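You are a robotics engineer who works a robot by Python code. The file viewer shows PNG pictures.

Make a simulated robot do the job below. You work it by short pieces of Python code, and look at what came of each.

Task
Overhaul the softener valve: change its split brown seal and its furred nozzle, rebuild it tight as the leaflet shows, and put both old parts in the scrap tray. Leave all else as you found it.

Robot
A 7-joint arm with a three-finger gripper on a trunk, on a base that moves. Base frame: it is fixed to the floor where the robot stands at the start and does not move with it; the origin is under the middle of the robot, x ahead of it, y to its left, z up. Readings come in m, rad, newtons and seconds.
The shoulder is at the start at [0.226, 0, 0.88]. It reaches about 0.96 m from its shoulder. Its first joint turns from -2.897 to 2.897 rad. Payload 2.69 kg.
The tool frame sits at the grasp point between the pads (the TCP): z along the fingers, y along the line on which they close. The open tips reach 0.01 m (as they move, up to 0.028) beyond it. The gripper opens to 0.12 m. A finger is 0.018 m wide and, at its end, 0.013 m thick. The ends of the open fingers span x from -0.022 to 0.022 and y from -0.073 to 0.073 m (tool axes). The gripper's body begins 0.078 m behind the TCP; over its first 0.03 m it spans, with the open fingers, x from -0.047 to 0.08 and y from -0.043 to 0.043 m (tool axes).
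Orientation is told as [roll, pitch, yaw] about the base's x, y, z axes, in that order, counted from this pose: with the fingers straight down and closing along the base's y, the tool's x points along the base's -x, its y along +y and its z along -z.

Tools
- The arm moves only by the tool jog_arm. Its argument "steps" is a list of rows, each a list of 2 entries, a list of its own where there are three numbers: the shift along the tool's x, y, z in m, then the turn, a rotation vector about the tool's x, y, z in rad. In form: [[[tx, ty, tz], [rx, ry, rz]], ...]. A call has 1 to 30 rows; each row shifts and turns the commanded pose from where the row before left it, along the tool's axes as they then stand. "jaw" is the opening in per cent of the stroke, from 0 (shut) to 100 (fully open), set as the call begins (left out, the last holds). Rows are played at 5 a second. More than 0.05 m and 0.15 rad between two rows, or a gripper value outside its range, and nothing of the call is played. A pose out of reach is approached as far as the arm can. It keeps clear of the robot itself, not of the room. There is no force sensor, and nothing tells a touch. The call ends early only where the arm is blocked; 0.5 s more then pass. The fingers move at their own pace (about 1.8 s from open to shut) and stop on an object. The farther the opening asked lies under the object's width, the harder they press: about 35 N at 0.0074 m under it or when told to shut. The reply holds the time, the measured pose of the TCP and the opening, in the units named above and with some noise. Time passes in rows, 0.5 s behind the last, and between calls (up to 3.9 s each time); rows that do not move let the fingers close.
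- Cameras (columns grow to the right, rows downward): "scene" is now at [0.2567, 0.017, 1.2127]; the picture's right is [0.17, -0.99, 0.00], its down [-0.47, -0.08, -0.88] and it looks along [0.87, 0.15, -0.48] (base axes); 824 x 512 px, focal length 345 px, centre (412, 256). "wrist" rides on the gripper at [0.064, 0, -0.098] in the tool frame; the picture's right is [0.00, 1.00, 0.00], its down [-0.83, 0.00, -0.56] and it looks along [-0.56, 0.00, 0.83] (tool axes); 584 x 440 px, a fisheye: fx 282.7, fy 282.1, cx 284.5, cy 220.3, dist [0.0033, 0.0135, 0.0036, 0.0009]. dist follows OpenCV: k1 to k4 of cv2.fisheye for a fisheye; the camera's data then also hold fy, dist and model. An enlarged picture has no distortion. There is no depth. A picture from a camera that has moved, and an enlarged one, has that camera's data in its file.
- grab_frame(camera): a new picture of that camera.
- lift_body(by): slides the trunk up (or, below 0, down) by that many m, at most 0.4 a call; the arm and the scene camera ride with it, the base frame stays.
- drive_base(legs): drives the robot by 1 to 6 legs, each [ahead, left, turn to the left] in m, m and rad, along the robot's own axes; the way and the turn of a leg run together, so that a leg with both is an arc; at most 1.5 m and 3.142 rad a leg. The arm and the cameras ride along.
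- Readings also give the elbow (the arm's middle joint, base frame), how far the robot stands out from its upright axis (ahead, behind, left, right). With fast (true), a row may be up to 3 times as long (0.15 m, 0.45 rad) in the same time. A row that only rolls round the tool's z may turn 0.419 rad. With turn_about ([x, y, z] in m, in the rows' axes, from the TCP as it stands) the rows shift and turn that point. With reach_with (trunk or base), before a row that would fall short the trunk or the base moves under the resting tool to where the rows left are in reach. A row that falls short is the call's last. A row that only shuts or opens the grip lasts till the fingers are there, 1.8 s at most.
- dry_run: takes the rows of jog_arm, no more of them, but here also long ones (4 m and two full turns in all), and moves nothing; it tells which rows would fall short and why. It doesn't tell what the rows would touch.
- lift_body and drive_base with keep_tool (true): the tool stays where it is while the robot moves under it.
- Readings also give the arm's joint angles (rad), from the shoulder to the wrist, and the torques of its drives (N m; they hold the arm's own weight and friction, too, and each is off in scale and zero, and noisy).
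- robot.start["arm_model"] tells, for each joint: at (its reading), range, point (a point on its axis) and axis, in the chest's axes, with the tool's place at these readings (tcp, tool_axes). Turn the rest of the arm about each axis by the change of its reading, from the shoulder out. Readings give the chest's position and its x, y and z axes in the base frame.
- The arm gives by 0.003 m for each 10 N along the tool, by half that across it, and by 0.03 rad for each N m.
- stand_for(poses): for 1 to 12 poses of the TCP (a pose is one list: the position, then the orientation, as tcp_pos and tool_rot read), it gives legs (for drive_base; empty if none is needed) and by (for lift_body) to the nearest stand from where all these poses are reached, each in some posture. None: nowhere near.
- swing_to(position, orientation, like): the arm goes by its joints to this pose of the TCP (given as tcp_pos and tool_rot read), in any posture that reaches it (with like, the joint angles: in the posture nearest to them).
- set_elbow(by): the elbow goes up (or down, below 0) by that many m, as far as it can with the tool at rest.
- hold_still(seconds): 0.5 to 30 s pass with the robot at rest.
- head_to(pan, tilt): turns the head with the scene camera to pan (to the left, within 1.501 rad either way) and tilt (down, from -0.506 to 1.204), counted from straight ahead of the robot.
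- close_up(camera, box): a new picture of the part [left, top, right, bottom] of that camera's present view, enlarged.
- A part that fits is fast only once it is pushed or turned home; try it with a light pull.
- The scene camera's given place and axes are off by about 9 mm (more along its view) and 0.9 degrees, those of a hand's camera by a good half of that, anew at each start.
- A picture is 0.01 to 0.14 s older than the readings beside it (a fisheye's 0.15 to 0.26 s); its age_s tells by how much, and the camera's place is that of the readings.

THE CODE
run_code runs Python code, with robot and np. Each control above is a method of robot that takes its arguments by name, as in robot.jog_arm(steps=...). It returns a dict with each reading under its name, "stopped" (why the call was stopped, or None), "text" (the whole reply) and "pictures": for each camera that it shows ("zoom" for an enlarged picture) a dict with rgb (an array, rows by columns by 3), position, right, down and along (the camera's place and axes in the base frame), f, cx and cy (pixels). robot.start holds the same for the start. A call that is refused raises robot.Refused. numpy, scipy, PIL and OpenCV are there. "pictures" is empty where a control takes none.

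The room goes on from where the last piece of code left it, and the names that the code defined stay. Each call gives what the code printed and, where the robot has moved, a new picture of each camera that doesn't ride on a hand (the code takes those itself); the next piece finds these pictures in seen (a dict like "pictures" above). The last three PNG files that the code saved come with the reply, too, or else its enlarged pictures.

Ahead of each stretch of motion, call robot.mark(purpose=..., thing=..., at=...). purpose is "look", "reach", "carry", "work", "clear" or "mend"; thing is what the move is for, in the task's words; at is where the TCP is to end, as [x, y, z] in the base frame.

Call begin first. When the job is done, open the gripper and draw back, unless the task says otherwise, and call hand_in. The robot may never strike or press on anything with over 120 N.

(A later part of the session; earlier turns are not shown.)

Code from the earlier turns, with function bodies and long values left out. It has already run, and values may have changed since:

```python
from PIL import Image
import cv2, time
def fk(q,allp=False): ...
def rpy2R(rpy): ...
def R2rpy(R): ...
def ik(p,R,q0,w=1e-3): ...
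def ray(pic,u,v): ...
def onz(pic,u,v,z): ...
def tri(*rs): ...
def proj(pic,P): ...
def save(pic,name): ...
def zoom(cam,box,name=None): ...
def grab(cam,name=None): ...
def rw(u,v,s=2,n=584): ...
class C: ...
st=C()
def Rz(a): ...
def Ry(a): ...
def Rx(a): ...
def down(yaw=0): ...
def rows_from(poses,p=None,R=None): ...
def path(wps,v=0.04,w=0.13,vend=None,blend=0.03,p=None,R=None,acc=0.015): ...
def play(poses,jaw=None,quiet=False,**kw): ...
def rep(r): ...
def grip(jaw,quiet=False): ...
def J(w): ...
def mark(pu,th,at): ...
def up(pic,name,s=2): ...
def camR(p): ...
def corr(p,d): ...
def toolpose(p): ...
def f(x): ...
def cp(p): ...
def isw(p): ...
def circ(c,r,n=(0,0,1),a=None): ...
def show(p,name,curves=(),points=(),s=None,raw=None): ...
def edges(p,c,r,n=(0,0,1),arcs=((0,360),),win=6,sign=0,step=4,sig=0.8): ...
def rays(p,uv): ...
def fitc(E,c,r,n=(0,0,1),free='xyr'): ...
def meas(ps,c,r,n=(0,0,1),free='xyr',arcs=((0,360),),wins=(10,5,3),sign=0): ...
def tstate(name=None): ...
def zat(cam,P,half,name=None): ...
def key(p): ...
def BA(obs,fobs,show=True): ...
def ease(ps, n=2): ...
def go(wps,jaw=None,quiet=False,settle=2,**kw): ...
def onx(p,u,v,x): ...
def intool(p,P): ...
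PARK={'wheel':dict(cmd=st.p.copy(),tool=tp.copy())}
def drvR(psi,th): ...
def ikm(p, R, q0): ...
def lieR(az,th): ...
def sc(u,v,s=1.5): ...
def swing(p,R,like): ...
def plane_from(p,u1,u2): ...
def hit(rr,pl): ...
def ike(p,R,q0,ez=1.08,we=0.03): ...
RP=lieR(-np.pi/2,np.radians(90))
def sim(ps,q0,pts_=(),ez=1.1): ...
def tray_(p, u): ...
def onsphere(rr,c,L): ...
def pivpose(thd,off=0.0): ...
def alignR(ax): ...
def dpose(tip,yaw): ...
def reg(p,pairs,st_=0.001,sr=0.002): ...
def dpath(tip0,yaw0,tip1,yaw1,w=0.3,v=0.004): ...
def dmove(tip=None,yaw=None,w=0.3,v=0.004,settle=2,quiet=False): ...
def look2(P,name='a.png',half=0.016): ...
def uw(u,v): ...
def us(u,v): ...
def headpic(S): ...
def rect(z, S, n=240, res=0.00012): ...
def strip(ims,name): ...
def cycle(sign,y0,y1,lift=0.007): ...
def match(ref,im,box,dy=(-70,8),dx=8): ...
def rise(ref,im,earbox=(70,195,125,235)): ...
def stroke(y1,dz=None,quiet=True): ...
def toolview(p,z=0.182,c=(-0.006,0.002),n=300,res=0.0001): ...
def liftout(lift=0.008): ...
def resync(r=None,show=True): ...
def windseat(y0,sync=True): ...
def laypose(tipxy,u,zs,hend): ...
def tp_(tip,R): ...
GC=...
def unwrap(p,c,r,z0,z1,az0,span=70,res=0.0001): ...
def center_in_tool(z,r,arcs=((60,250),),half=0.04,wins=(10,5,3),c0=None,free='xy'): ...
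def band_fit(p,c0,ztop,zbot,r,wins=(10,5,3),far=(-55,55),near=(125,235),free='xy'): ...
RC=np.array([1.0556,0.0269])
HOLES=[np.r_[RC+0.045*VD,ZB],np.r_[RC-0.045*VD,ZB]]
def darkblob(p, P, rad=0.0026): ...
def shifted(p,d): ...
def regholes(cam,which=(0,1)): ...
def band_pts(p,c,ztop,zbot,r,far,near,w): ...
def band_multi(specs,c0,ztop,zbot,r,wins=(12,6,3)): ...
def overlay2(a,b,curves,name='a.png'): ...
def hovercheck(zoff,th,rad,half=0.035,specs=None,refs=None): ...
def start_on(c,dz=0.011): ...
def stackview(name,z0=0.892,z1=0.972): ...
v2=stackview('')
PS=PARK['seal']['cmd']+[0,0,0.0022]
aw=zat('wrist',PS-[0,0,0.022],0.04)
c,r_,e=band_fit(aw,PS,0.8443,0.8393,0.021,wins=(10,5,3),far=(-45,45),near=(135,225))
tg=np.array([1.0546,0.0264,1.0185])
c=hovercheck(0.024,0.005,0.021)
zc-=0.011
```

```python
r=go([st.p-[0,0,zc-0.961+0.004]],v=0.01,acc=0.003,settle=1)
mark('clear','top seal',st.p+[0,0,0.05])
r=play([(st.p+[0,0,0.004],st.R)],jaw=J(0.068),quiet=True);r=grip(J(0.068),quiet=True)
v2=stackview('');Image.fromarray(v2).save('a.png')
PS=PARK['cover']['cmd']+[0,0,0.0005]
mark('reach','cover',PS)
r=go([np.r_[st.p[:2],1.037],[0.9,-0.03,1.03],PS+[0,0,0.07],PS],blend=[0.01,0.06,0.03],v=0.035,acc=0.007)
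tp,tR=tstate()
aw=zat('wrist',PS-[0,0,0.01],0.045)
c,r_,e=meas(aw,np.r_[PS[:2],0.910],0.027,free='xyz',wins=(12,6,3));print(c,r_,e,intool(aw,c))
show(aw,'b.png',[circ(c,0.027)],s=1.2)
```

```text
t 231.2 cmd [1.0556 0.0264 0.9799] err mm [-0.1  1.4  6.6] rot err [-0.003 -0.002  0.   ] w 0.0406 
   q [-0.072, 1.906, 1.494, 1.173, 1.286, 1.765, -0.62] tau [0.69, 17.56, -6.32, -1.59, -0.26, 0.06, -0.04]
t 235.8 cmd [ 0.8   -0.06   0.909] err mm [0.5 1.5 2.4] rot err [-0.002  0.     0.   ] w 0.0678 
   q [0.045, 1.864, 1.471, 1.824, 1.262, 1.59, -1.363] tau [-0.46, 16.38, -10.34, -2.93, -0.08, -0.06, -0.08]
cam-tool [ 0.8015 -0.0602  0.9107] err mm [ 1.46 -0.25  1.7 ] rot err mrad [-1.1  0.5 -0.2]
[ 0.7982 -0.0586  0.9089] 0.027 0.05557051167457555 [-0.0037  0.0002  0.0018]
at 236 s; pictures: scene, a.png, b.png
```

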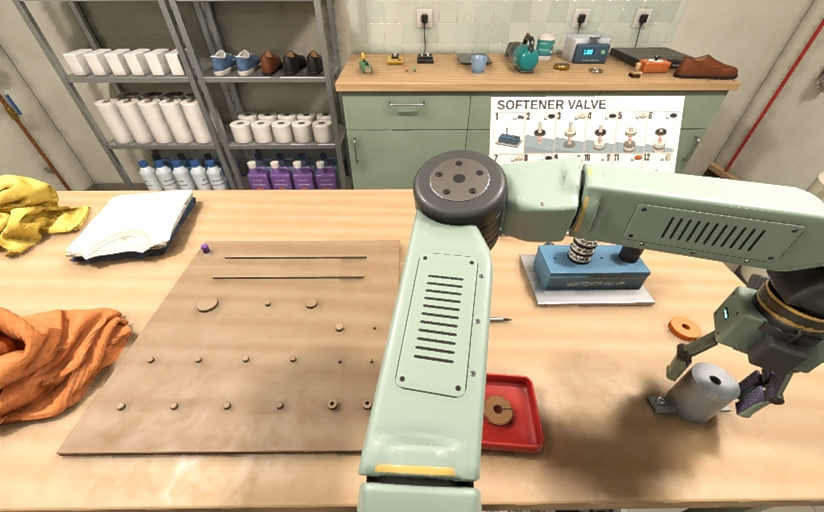

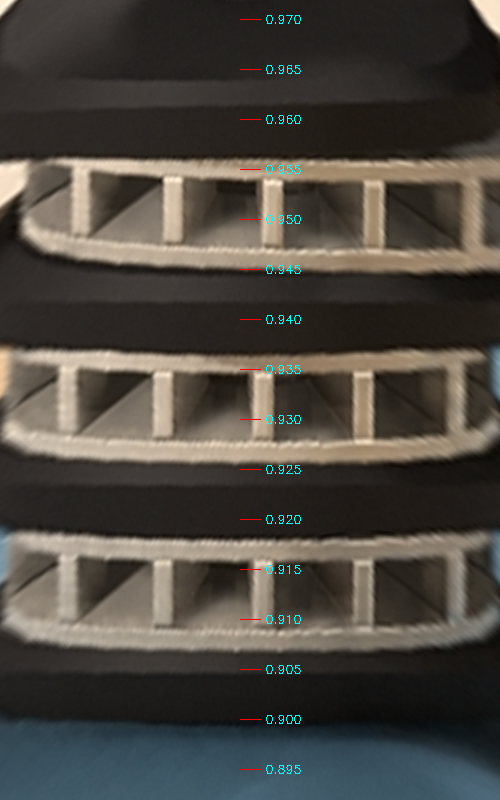

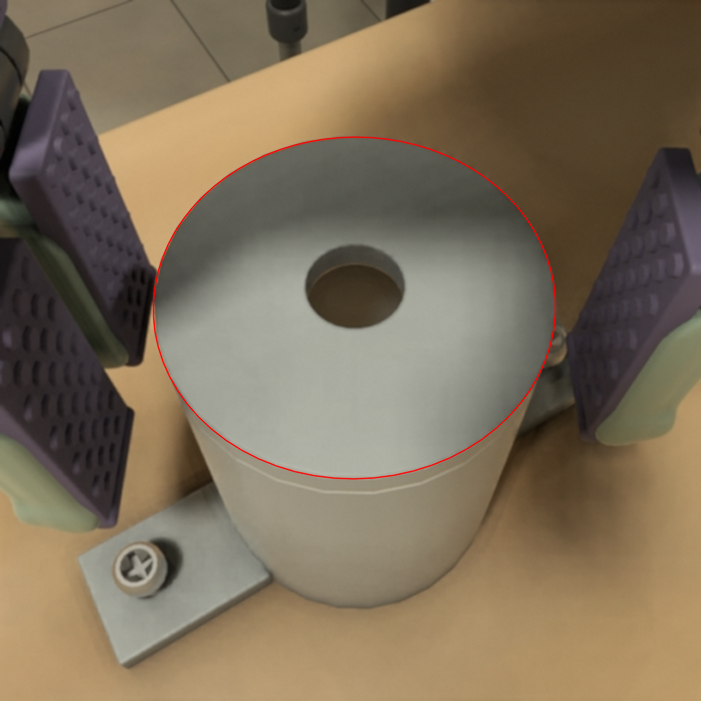

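```python
for p in (GC['pic'],PARK['cover']['pic']):
    tp_,tR_=toolpose(p);c,r_,e=meas(p,tp_+tR_@[-0.001,0.0008,0.001],0.027,free='xyz',wins=(12,6,3),arcs=((110,190),(-70,10)));print(intool(p,c),e)
r=go([st.p+st.R@[-0.0032,-0.0005,0.0005]],v=0.003,settle=1,quiet=True)
r=grip(J(0.046))
aw=zat('wrist',st.p-[0,0,0.025],0.05)
tp_,tR_=toolpose(aw);c,r_,e=meas(aw,tp_+tR_@[-0.001,0.0008,0.001],0.027,free='xyz',wins=(12,6,3),arcs=((110,190),(-70,10)));print(intool(aw,c),e)
ims=[toolview(p,z=0.0665,c=(0.02,0.035),n=400,res=0.00013) for p in (GC['pic'],aw)]
Image.fromarray(cv2.resize(np.hstack(ims),None,fx=1.8,fy=1.8,interpolation=cv2.INTER_CUBIC)).save('a.png')
```

```text
[-0.0019  0.0003  0.0008] 0.04326273946714948
[-0.0019  0.0002  0.0008] 0.043231348123564176
t 238.0 cmd [ 0.7975 -0.058   0.9085] err mm [-0.1  1.1  1.5] rot err [-0.002  0.    -0.001] w 0.0519 
   q [0.042, 1.866, 1.468, 1.833, 1.258, 1.588, -1.37] tau [0.53, 16.0, -9.75, -3.16, -0.1, 0.04, -0.09]
[0.0002 0.0002 0.0022] 0.03783068206869404
at 238 s; pictures: scene, a.png
```

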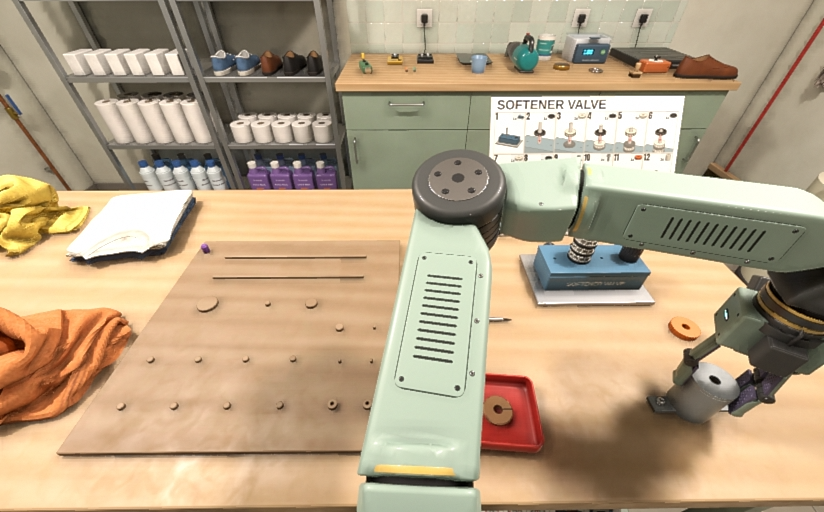

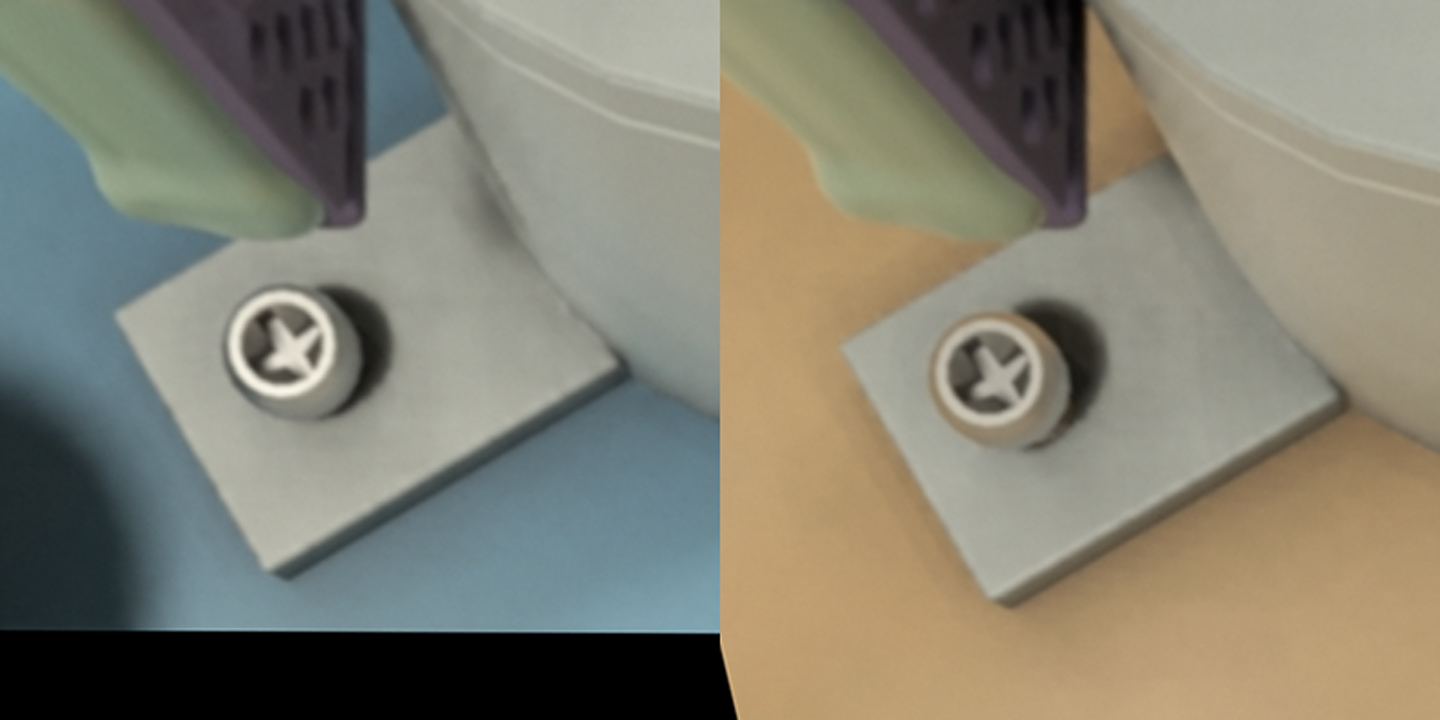

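```python
tg=np.array([1.0556,0.0263,1.046])
mark('carry','cover',np.r_[RC,0.972])
r=go([st.p+[0,0,0.07],[0.93,-0.02,1.085],np.r_[tg[:2],1.09],tg],blend=[0.03,0.07,0.012],v=0.03,acc=0.005)
def covercheck(name='a.png'):
    tp,tR=tstate()
    ds,is_=regholes('scene');print('reg scene',np.round(ds[:,:2]*1e3,2).tolist())
    dw,iw=regholes('wrist');print('reg wrist',np.round(dw[:,:2]*1e3,2).tolist())
    c0=tp+tR@[0.0002,0.0002,0.0022]
    a=zat('wrist',c0-[0,0,0.06],0.075);b=shifted(zat('scene',c0-[0,0,0.04],0.06),ds.mean(0))
    b2=shifted(zat('scene',c0-[0,0,0.06],0.03),ds.mean(0))
    cb,e=band_multi([(b2,None,(125,235))],c0,c0[2]-0.072,c0[2]-0.072,0.027,wins=(12,)) if False else (None,None)
    c,r_,e=meas(a,c0,0.027,free='xyz',wins=(8,4,3),arcs=((110,190),(-70,10)));print('wrist: top',c,(c[:2]-RC)*1e3)
    cs=[circ(c,0.027),circ(c-[0,0,0.072],0.027),circ(HOLES[0],0.0026),circ(HOLES[1],0.0026)]
    overlay2(a,b,cs,name);return a,b,c
a,b,c=covercheck()
```

```text
t 242.2 cmd [1.0556 0.0263 1.046 ] err mm [-1.4  0.7  2.6] rot err [-0.002  0.     0.   ] w 0.0519 
   q [-0.014, 1.955, 1.412, 1.038, 1.306, 1.892, -0.576] tau [-0.24, 21.18, -8.05, -1.71, 0.0, -0.04, -0.04]
cam-tool [1.0561 0.0274 1.0483] err mm [0.48 1.12 2.33] rot err mrad [-1.6  1.4 -0.4]
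reg scene [[0.02, -0.03], [0.01, -0.1]]
reg wrist [[-0.46, -0.71], [0.63, 0.03]]
wrist: top [1.0561 0.0272 1.0461] [0.5358 0.2826]
at 242 s; pictures: scene, a.png
```

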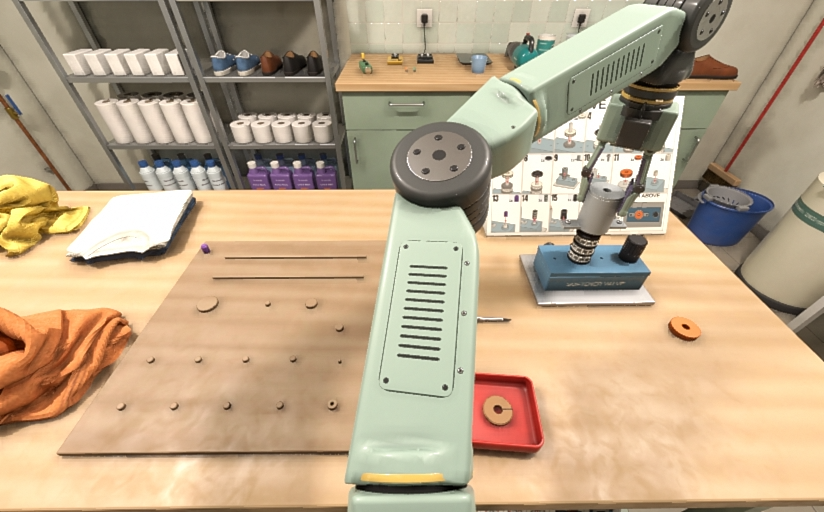

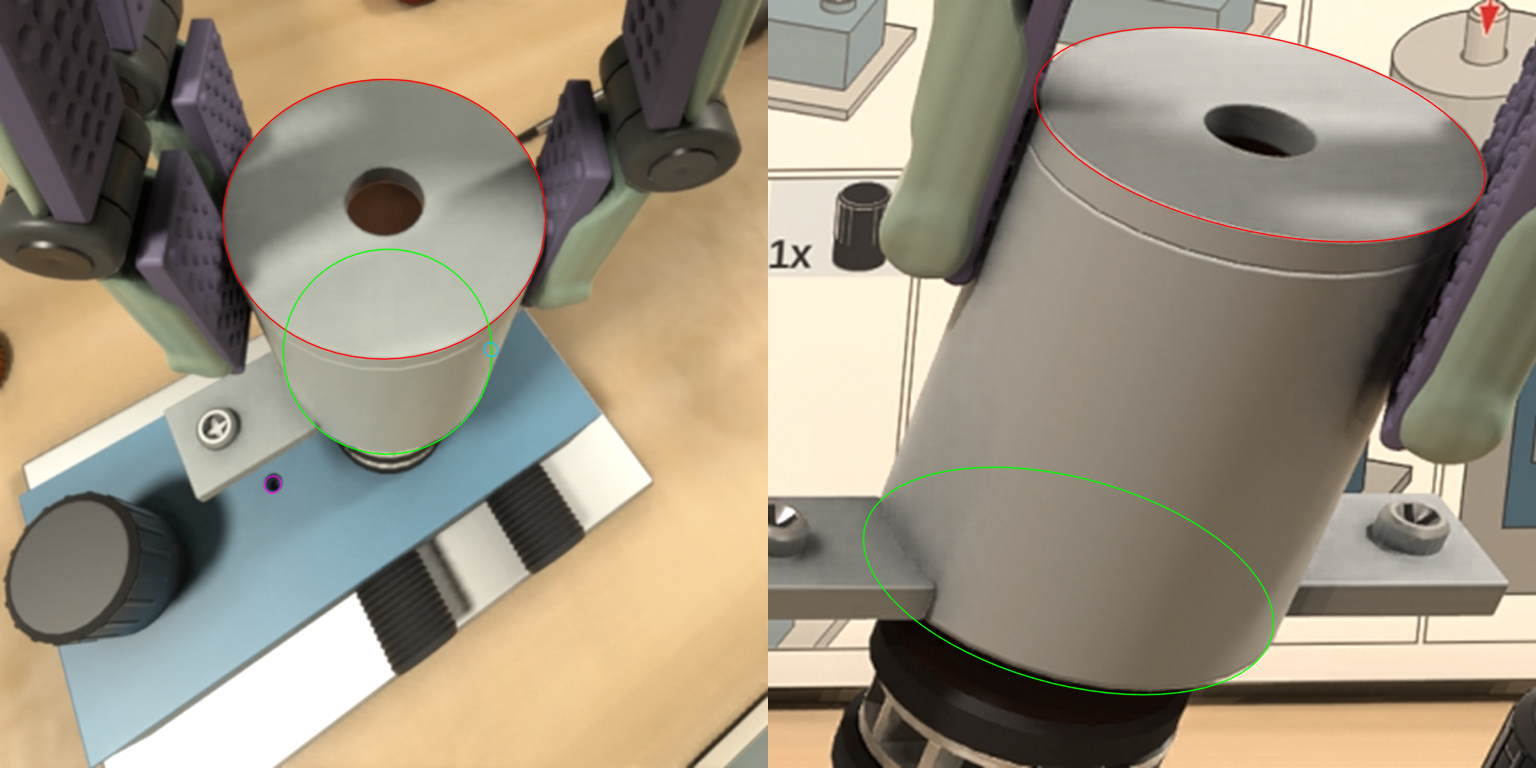

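```python
p0=st.p+[-0.0007,-0.0003,0]
r=go([p0-[0,0,0.004],p0-[0,0,0.054]],v=0.01,acc=0.003,blend=0.001)
a,b,c=covercheck()
```

```text
t 244.2 cmd [1.0549 0.026  0.992 ] err mm [-0.2  0.7  2.1] rot err [-0.002  0.    -0.001] w 0.0519 
   q [-0.063, 1.881, 1.44, 1.161, 1.33, 1.808, -0.625] tau [0.54, 21.76, -8.47, -2.37, -0.08, 0.08, 0.01]
cam-tool [1.0554 0.0265 0.9932] err mm [0.52 0.5  1.23] rot err mrad [-1.2  1.3 -1.3]
reg scene [[0.2, 0.01], [0.28, 0.05]]
reg wrist [[-0.76, -0.48], [-0.44, 0.35]]
wrist: top [1.0555 0.0263 0.9909] [-0.1208 -0.6043]
at 244 s; pictures: scene, a.png
```

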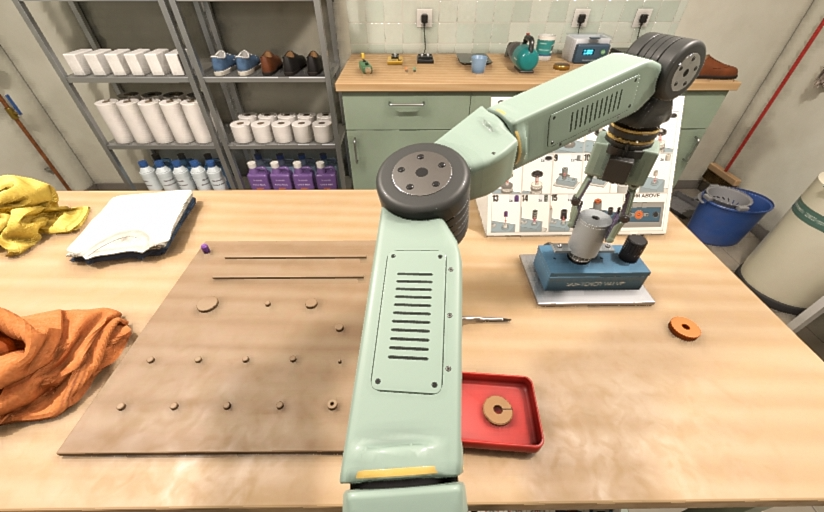

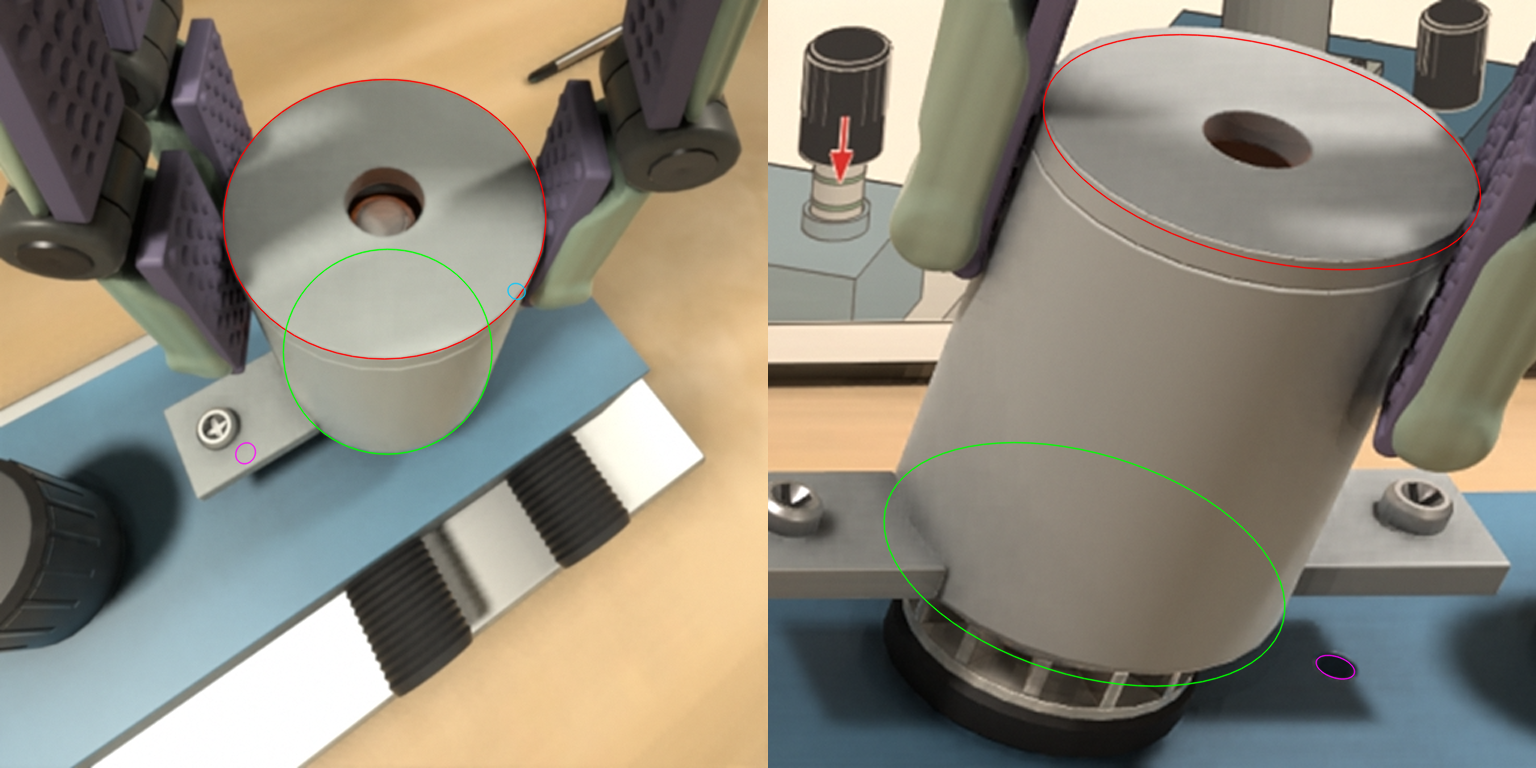

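```python
r=go([st.p+[0.0002,0.0003,-0.0145]],v=0.004)
zc2=zat('scene',[1.056,0.027,0.915],0.05)
def topview(p,z,c=RC,nx=300,ny=900,res=0.00014):
    U,V=np.meshgrid((np.arange(ny)-ny/2)*res,(np.arange(nx)-nx/2)*res)
    P=np.stack([c[0]-V,c[1]-U,0*U+z],-1).reshape(-1,3);uv=proj(cp(p),P).reshape(nx,ny,2).astype(np.float32)
    im=cv2.remap(p['rgb'],uv[...,0],uv[...,1],cv2.INTER_CUBIC)
    for h in HOLES: cv2.drawMarker(im,(int(round(ny/2-(h[1]-c[1])/res)),int(round(nx/2-(h[0]-c[0])/res))),(255,0,0),cv2.MARKER_CROSS,12,1)
    return im
zz=0.9038+(0.9919-0.0145-0.9698);print(zz)
Image.fromarray(cv2.resize(np.vstack([topview(GC['sc'],0.9038),topview(zc2,zz)]),None,fx=1.6,fy=1.6,interpolation=cv2.INTER_CUBIC)).save('a.png');save(zc2,'b.png')
```

```text
t 245.8 cmd [1.0551 0.0263 0.9775] err mm [-1.3  1.   1.9] rot err [-0.002  0.    -0.001] w 0.0519 
   q [-0.073, 1.864, 1.449, 1.189, 1.337, 1.787, -0.637] tau [0.73, 21.76, -9.37, -2.11, -0.15, 0.1, 0.01]
0.9114000000000001
at 246 s; pictures: scene, a.png, b.png
```

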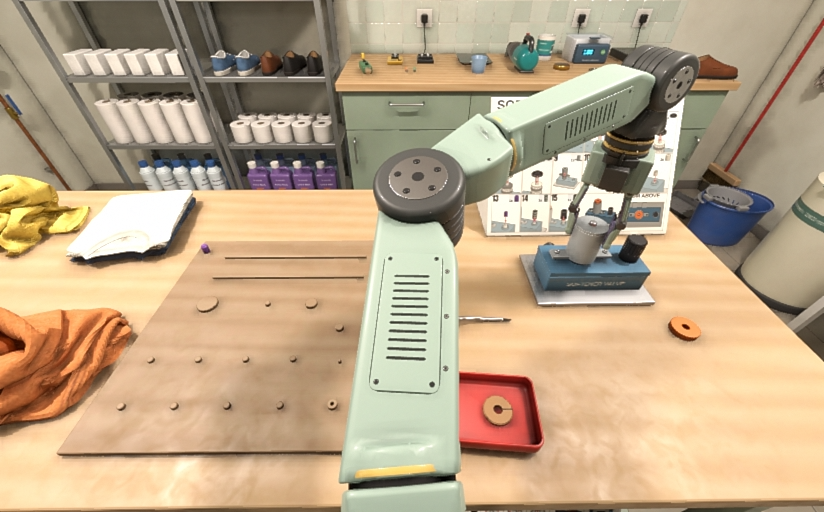

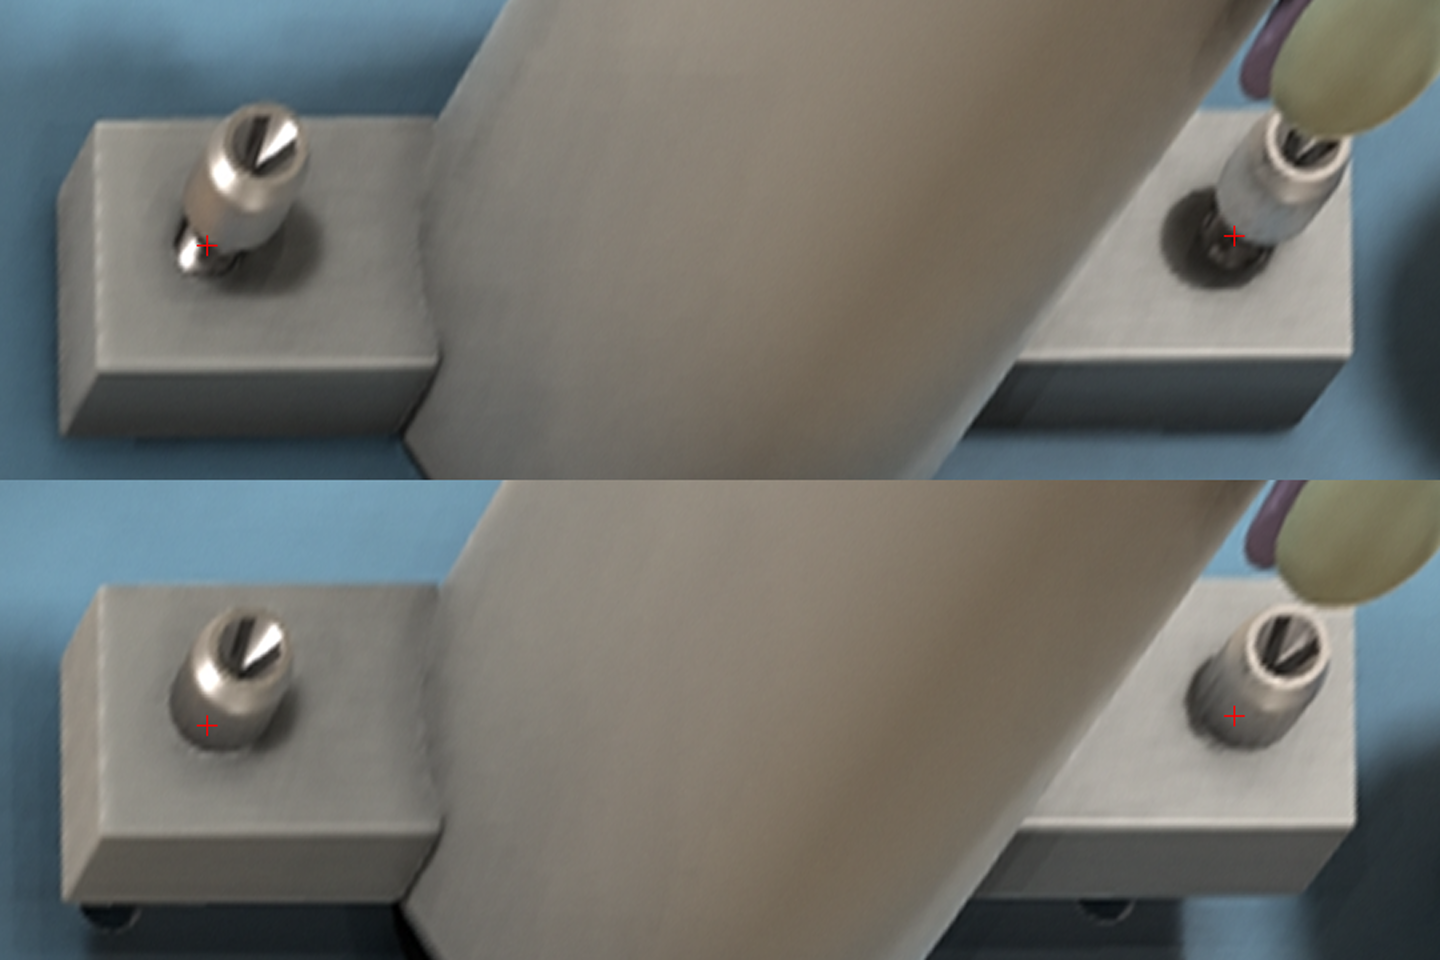

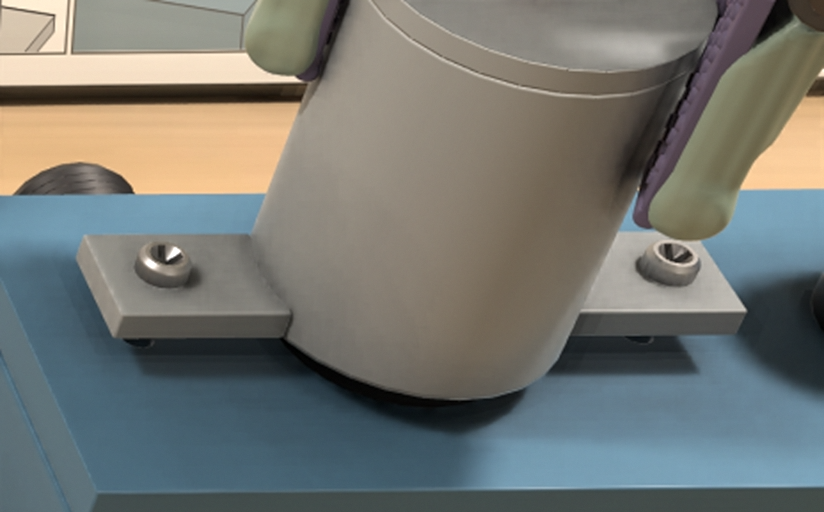

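```python
r=go([(st.p+[0,0,-0.0115],Rz(0.002)@st.R)],v=0.0025)
zc3=zat('scene',[1.056,0.027,0.915],0.05)
Image.fromarray(cv2.resize(np.vstack([topview(GC['sc'],0.9038),topview(zc3,0.9038)]),None,fx=1.6,fy=1.6,interpolation=cv2.INTER_CUBIC)).save('a.png')
```

```text
t 247.3 cmd [1.0551 0.0263 0.966 ] err mm [-0.9  0.3  4.6] rot err [-0.003 -0.002 -0.003] w 0.0519 
   q [-0.077, 1.854, 1.454, 1.203, 1.344, 1.775, -0.642] tau [0.97, 18.26, -7.04, -1.47, -0.26, 0.19, -0.01]
at 247 s; pictures: scene, a.png
```

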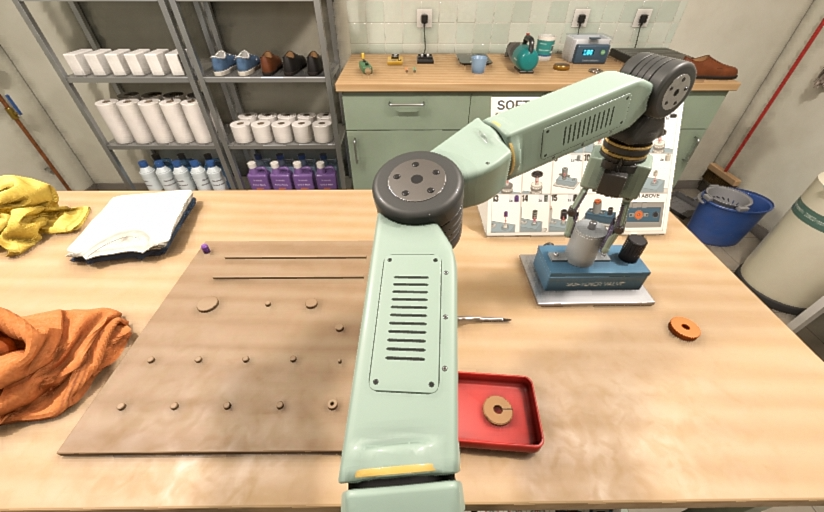

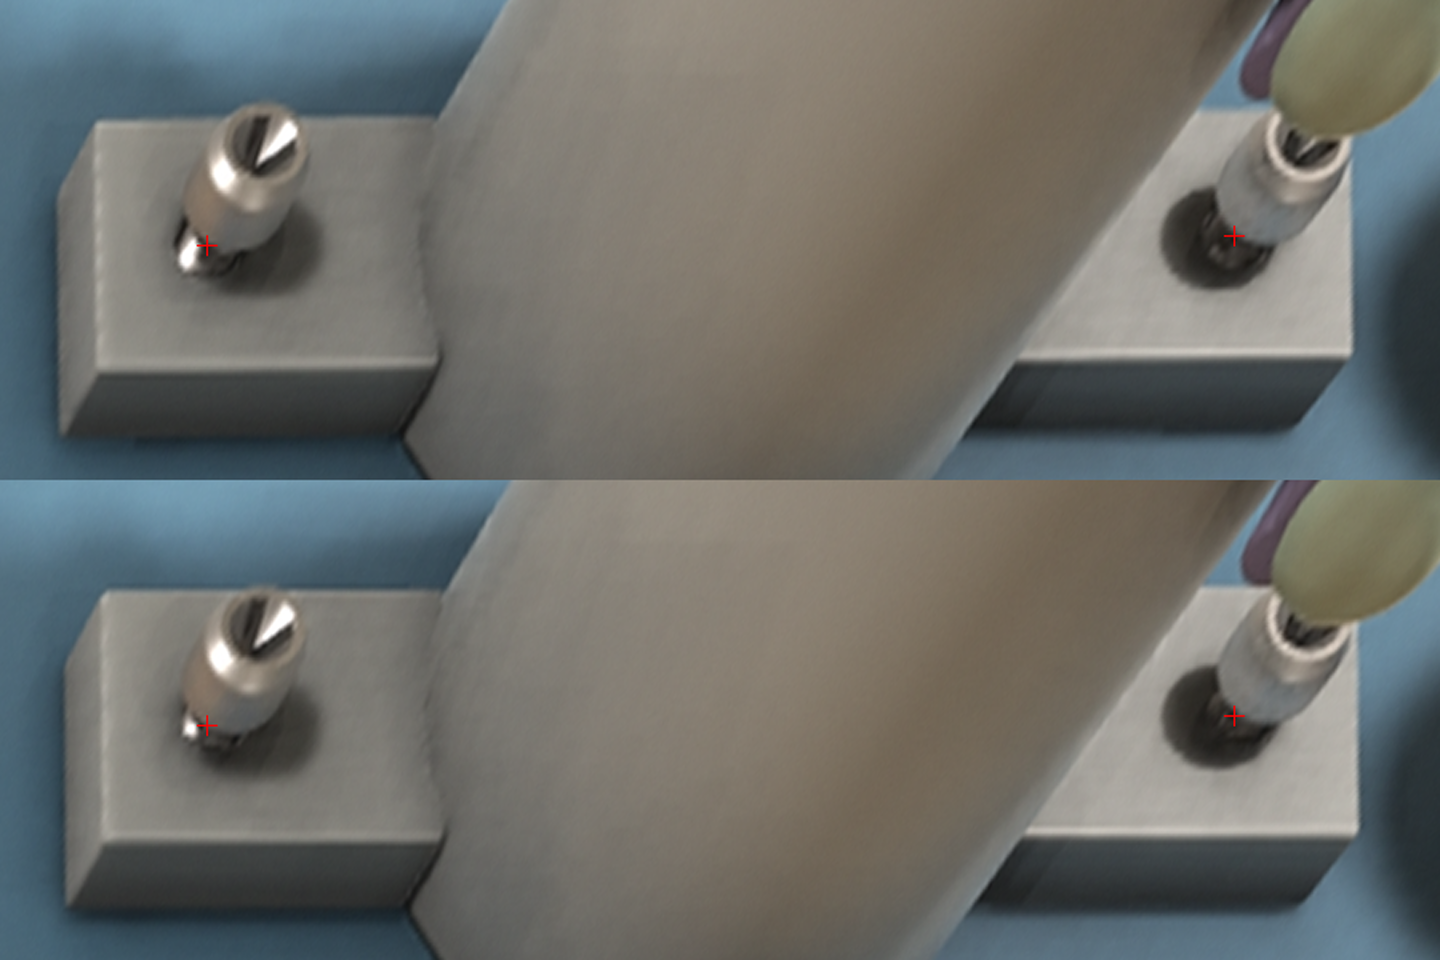

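```python
r=go([(st.p+[-0.0003,0.0007,0.0025],Rz(0.006)@st.R)],v=0.0015,settle=2)
zc3=zat('scene',[1.056,0.027,0.915],0.05)
Image.fromarray(cv2.resize(np.vstack([topview(GC['sc'],0.9038),topview(zc3,0.9038)]),None,fx=1.6,fy=1.6,interpolation=cv2.INTER_CUBIC)).save('a.png')
```

```text
t 248.2 cmd [1.0548 0.027  0.9685] err mm [-0.9 -0.1  2.1] rot err [-0.004 -0.002 -0.001] w 0.0519 
   q [-0.08, 1.854, 1.454, 1.206, 1.342, 1.773, -0.651] tau [0.29, 19.66, -8.07, -2.11, -0.25, 0.16, -0.02]
at 248 s; pictures: scene, a.png
```

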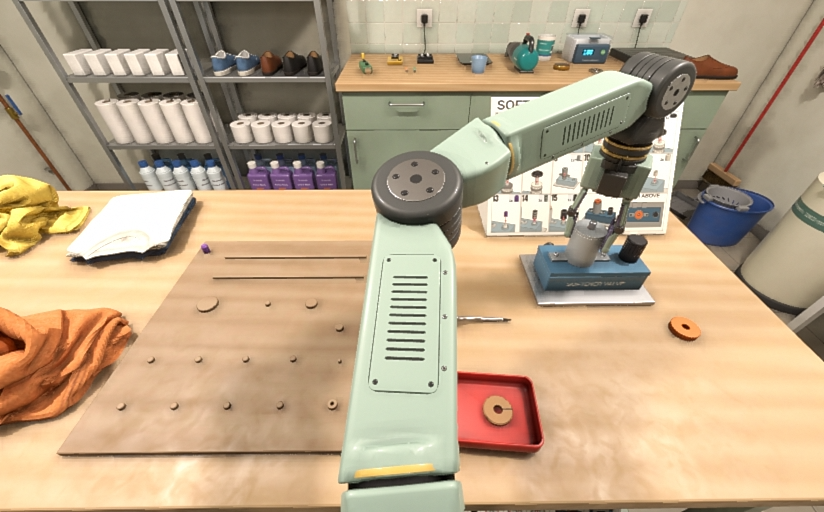

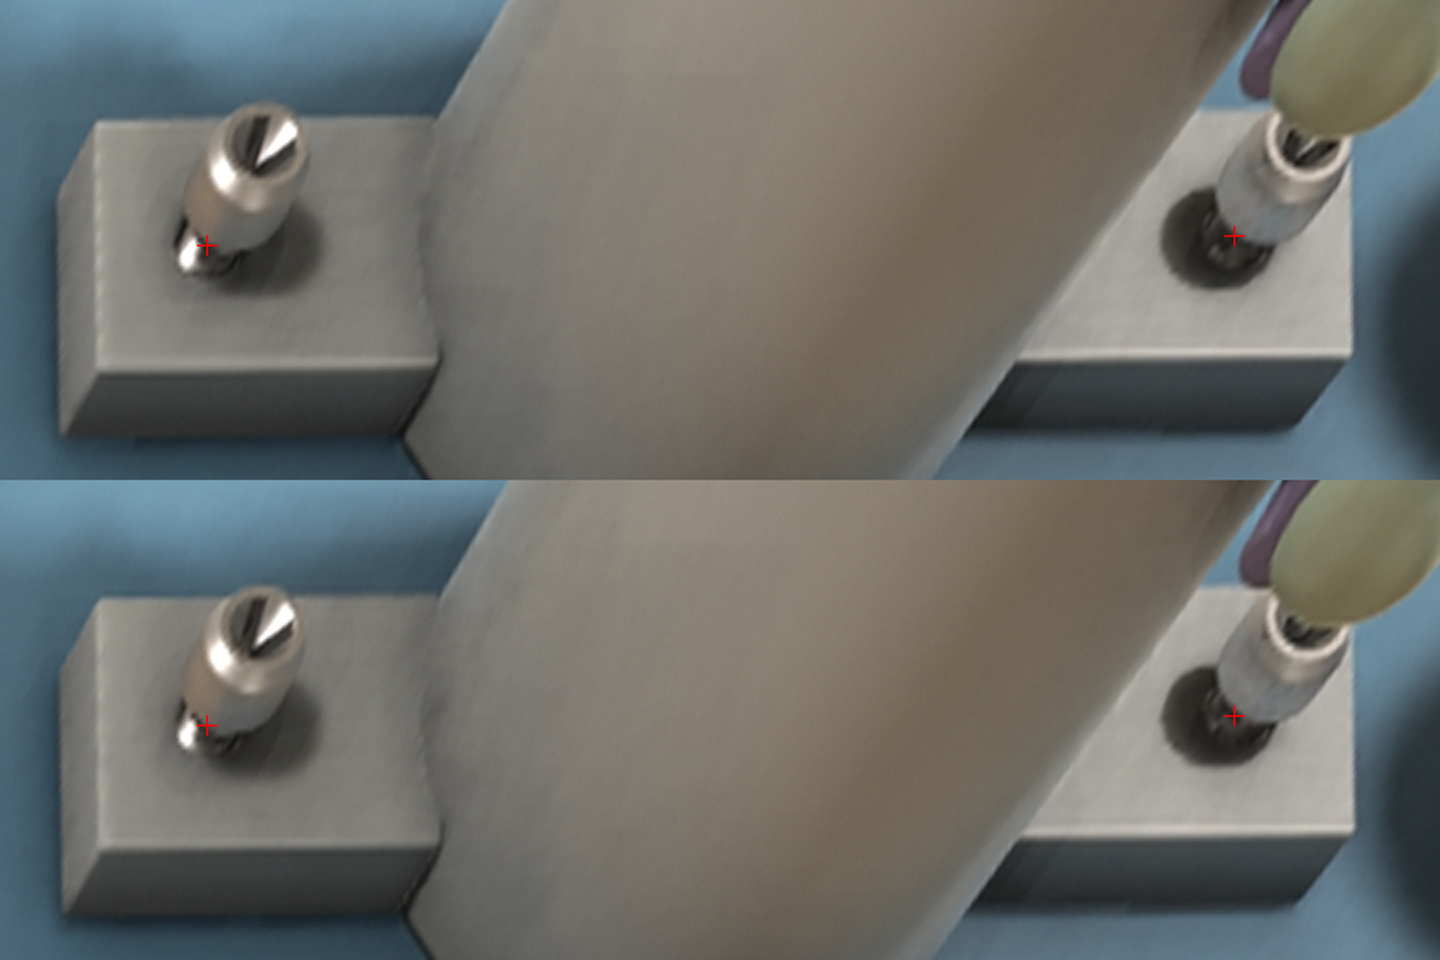

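```python
mark('clear','cover',st.p+[0,0,0.06])
r=play([(st.p+[0,0,0.001],st.R)],jaw=J(0.068),quiet=True)
tg=np.array([0.951,0.316,0.91])
mark('reach','screwdriver',tg)
ps=ease(path([st.p+[0,0,0.075],([1.0,0.17,1.04],down(np.radians(210))),(tg+[0,0,0.05],RP),(tg,RP)],v=0.04,w=0.2,blend=[0.015,0.08,0.03],acc=0.008))
r=play(ps[:5],fast=True,quiet=True);r=play(ps[5:],jaw=J(0.046),fast=True);print(r['elbow'],r['chest position'])
tp,tR=tstate()
aw=zat('wrist',[0.951,0.28,0.855],0.10);up(aw,'a.png',1);bs=zat('scene',[0.951,0.27,0.86],0.08,'b.png')
```

```text
t 253.5 cmd [0.951 0.316 0.91 ] err mm [-0.6  2.6  3. ] rot err [-0.001 -0.003 -0.005] w 0.0455 
   q [-1.021, 1.888, 1.408, 2.061, 1.216, 1.557, -2.63] tau [-0.19, 13.76, -9.63, -3.15, -0.02, 0.1, -0.02]
[0.7465, 0.6158, 1.1382] [0.4406, 0.345, 1.0231]
cam-tool [0.9511 0.3183 0.9127] err mm [0.08 2.32 2.72] rot err mrad [-1.9 -2.9 -6.4]
at 254 s; pictures: scene, a.png, b.png
```

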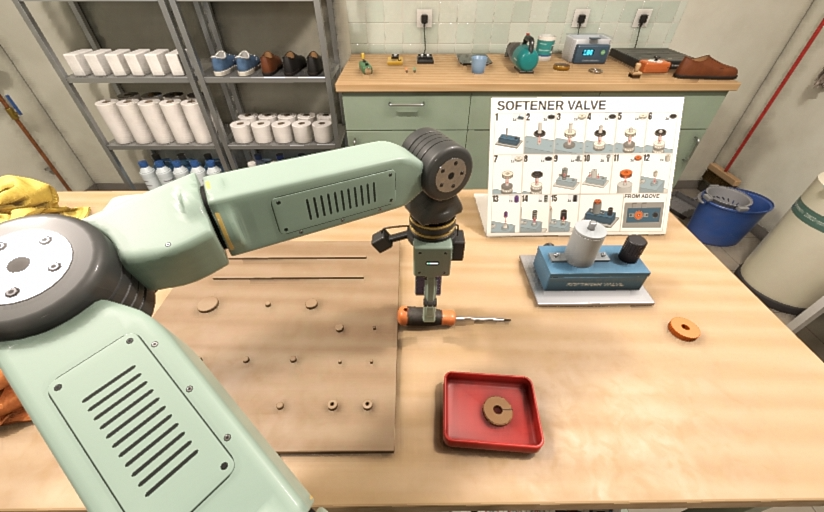

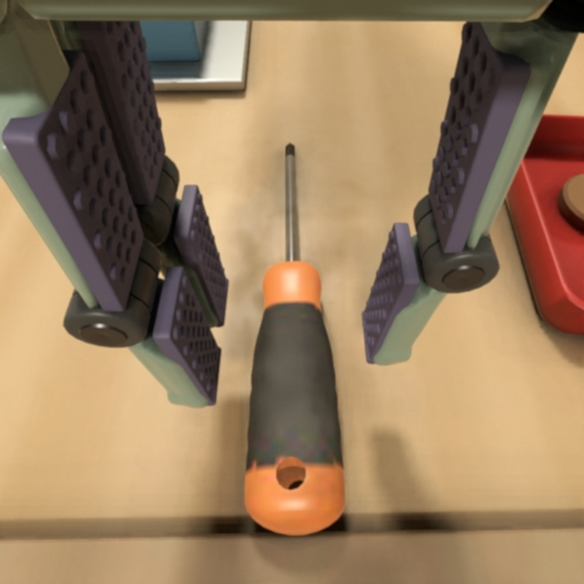

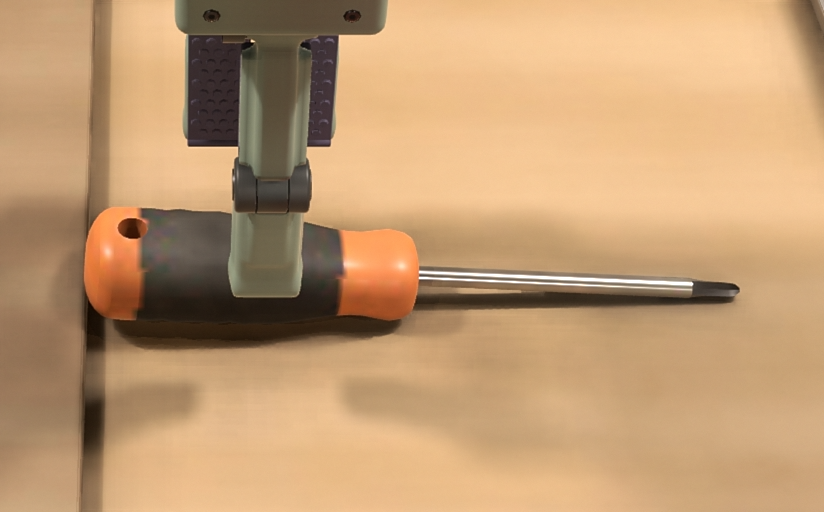

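```python
def r1(u,v): return (583.5-u,583.5-v)
pl=plane_from(aw,r1(290,150),r1(295,500))
tipW=hit(ray(cp(bs),740,290),pl);shW=hit(ray(cp(bs),420,276),pl);btW=hit(ray(cp(bs),86,263),pl);print(tipW,shW,btW)
resync()
gy=btW[1]-0.046;gx=np.interp(gy,[shW[1],btW[1]],[shW[0],btW[0]])
tg=np.array([gx-0.0005,gy,0.8705]);print(tg)
r=go([tg+[0,0,0.015],tg],v=0.015,blend=0.005)
r=grip(J(0.028))
tp,tR=tstate()
z14=zat('wrist',[0.951,0.27,0.855],0.09,'a.png');z14s=zat('scene',[0.951,0.27,0.86],0.08,'b.png')
```

```text
[0.9533 0.1657 0.8411] [0.9523 0.2666 0.8496] [0.9512 0.3696 0.8575]
resync [-0.6  2.6  3. ]
[0.9512 0.3236 0.8705]
t 255.0 cmd [0.9512 0.3236 0.8705] err mm [ 0.5 -0.9  0.8] rot err [-0.001 -0.004 -0.005] w 0.0455 
   q [-1.025, 1.845, 1.494, 2.093, 1.297, 1.496, -2.635] tau [0.41, 14.0, -9.01, -3.08, -0.04, 0.07, -0.01]
t 256.1 cmd [0.9512 0.3236 0.8705] err mm [ 0.6 -0.9  0.8] rot err [-0.001 -0.004 -0.005] w 0.0326 
   q [-1.025, 1.845, 1.494, 2.093, 1.297, 1.496, -2.635] tau [0.07, 13.81, -9.26, -2.27, -0.14, 0.11, -0.05]
cam-tool [0.9521 0.3232 0.8704] err mm [ 0.88 -0.35 -0.13] rot err mrad [-2.7 -2.5 -5.7]
at 256 s; pictures: scene, a.png, b.png
```

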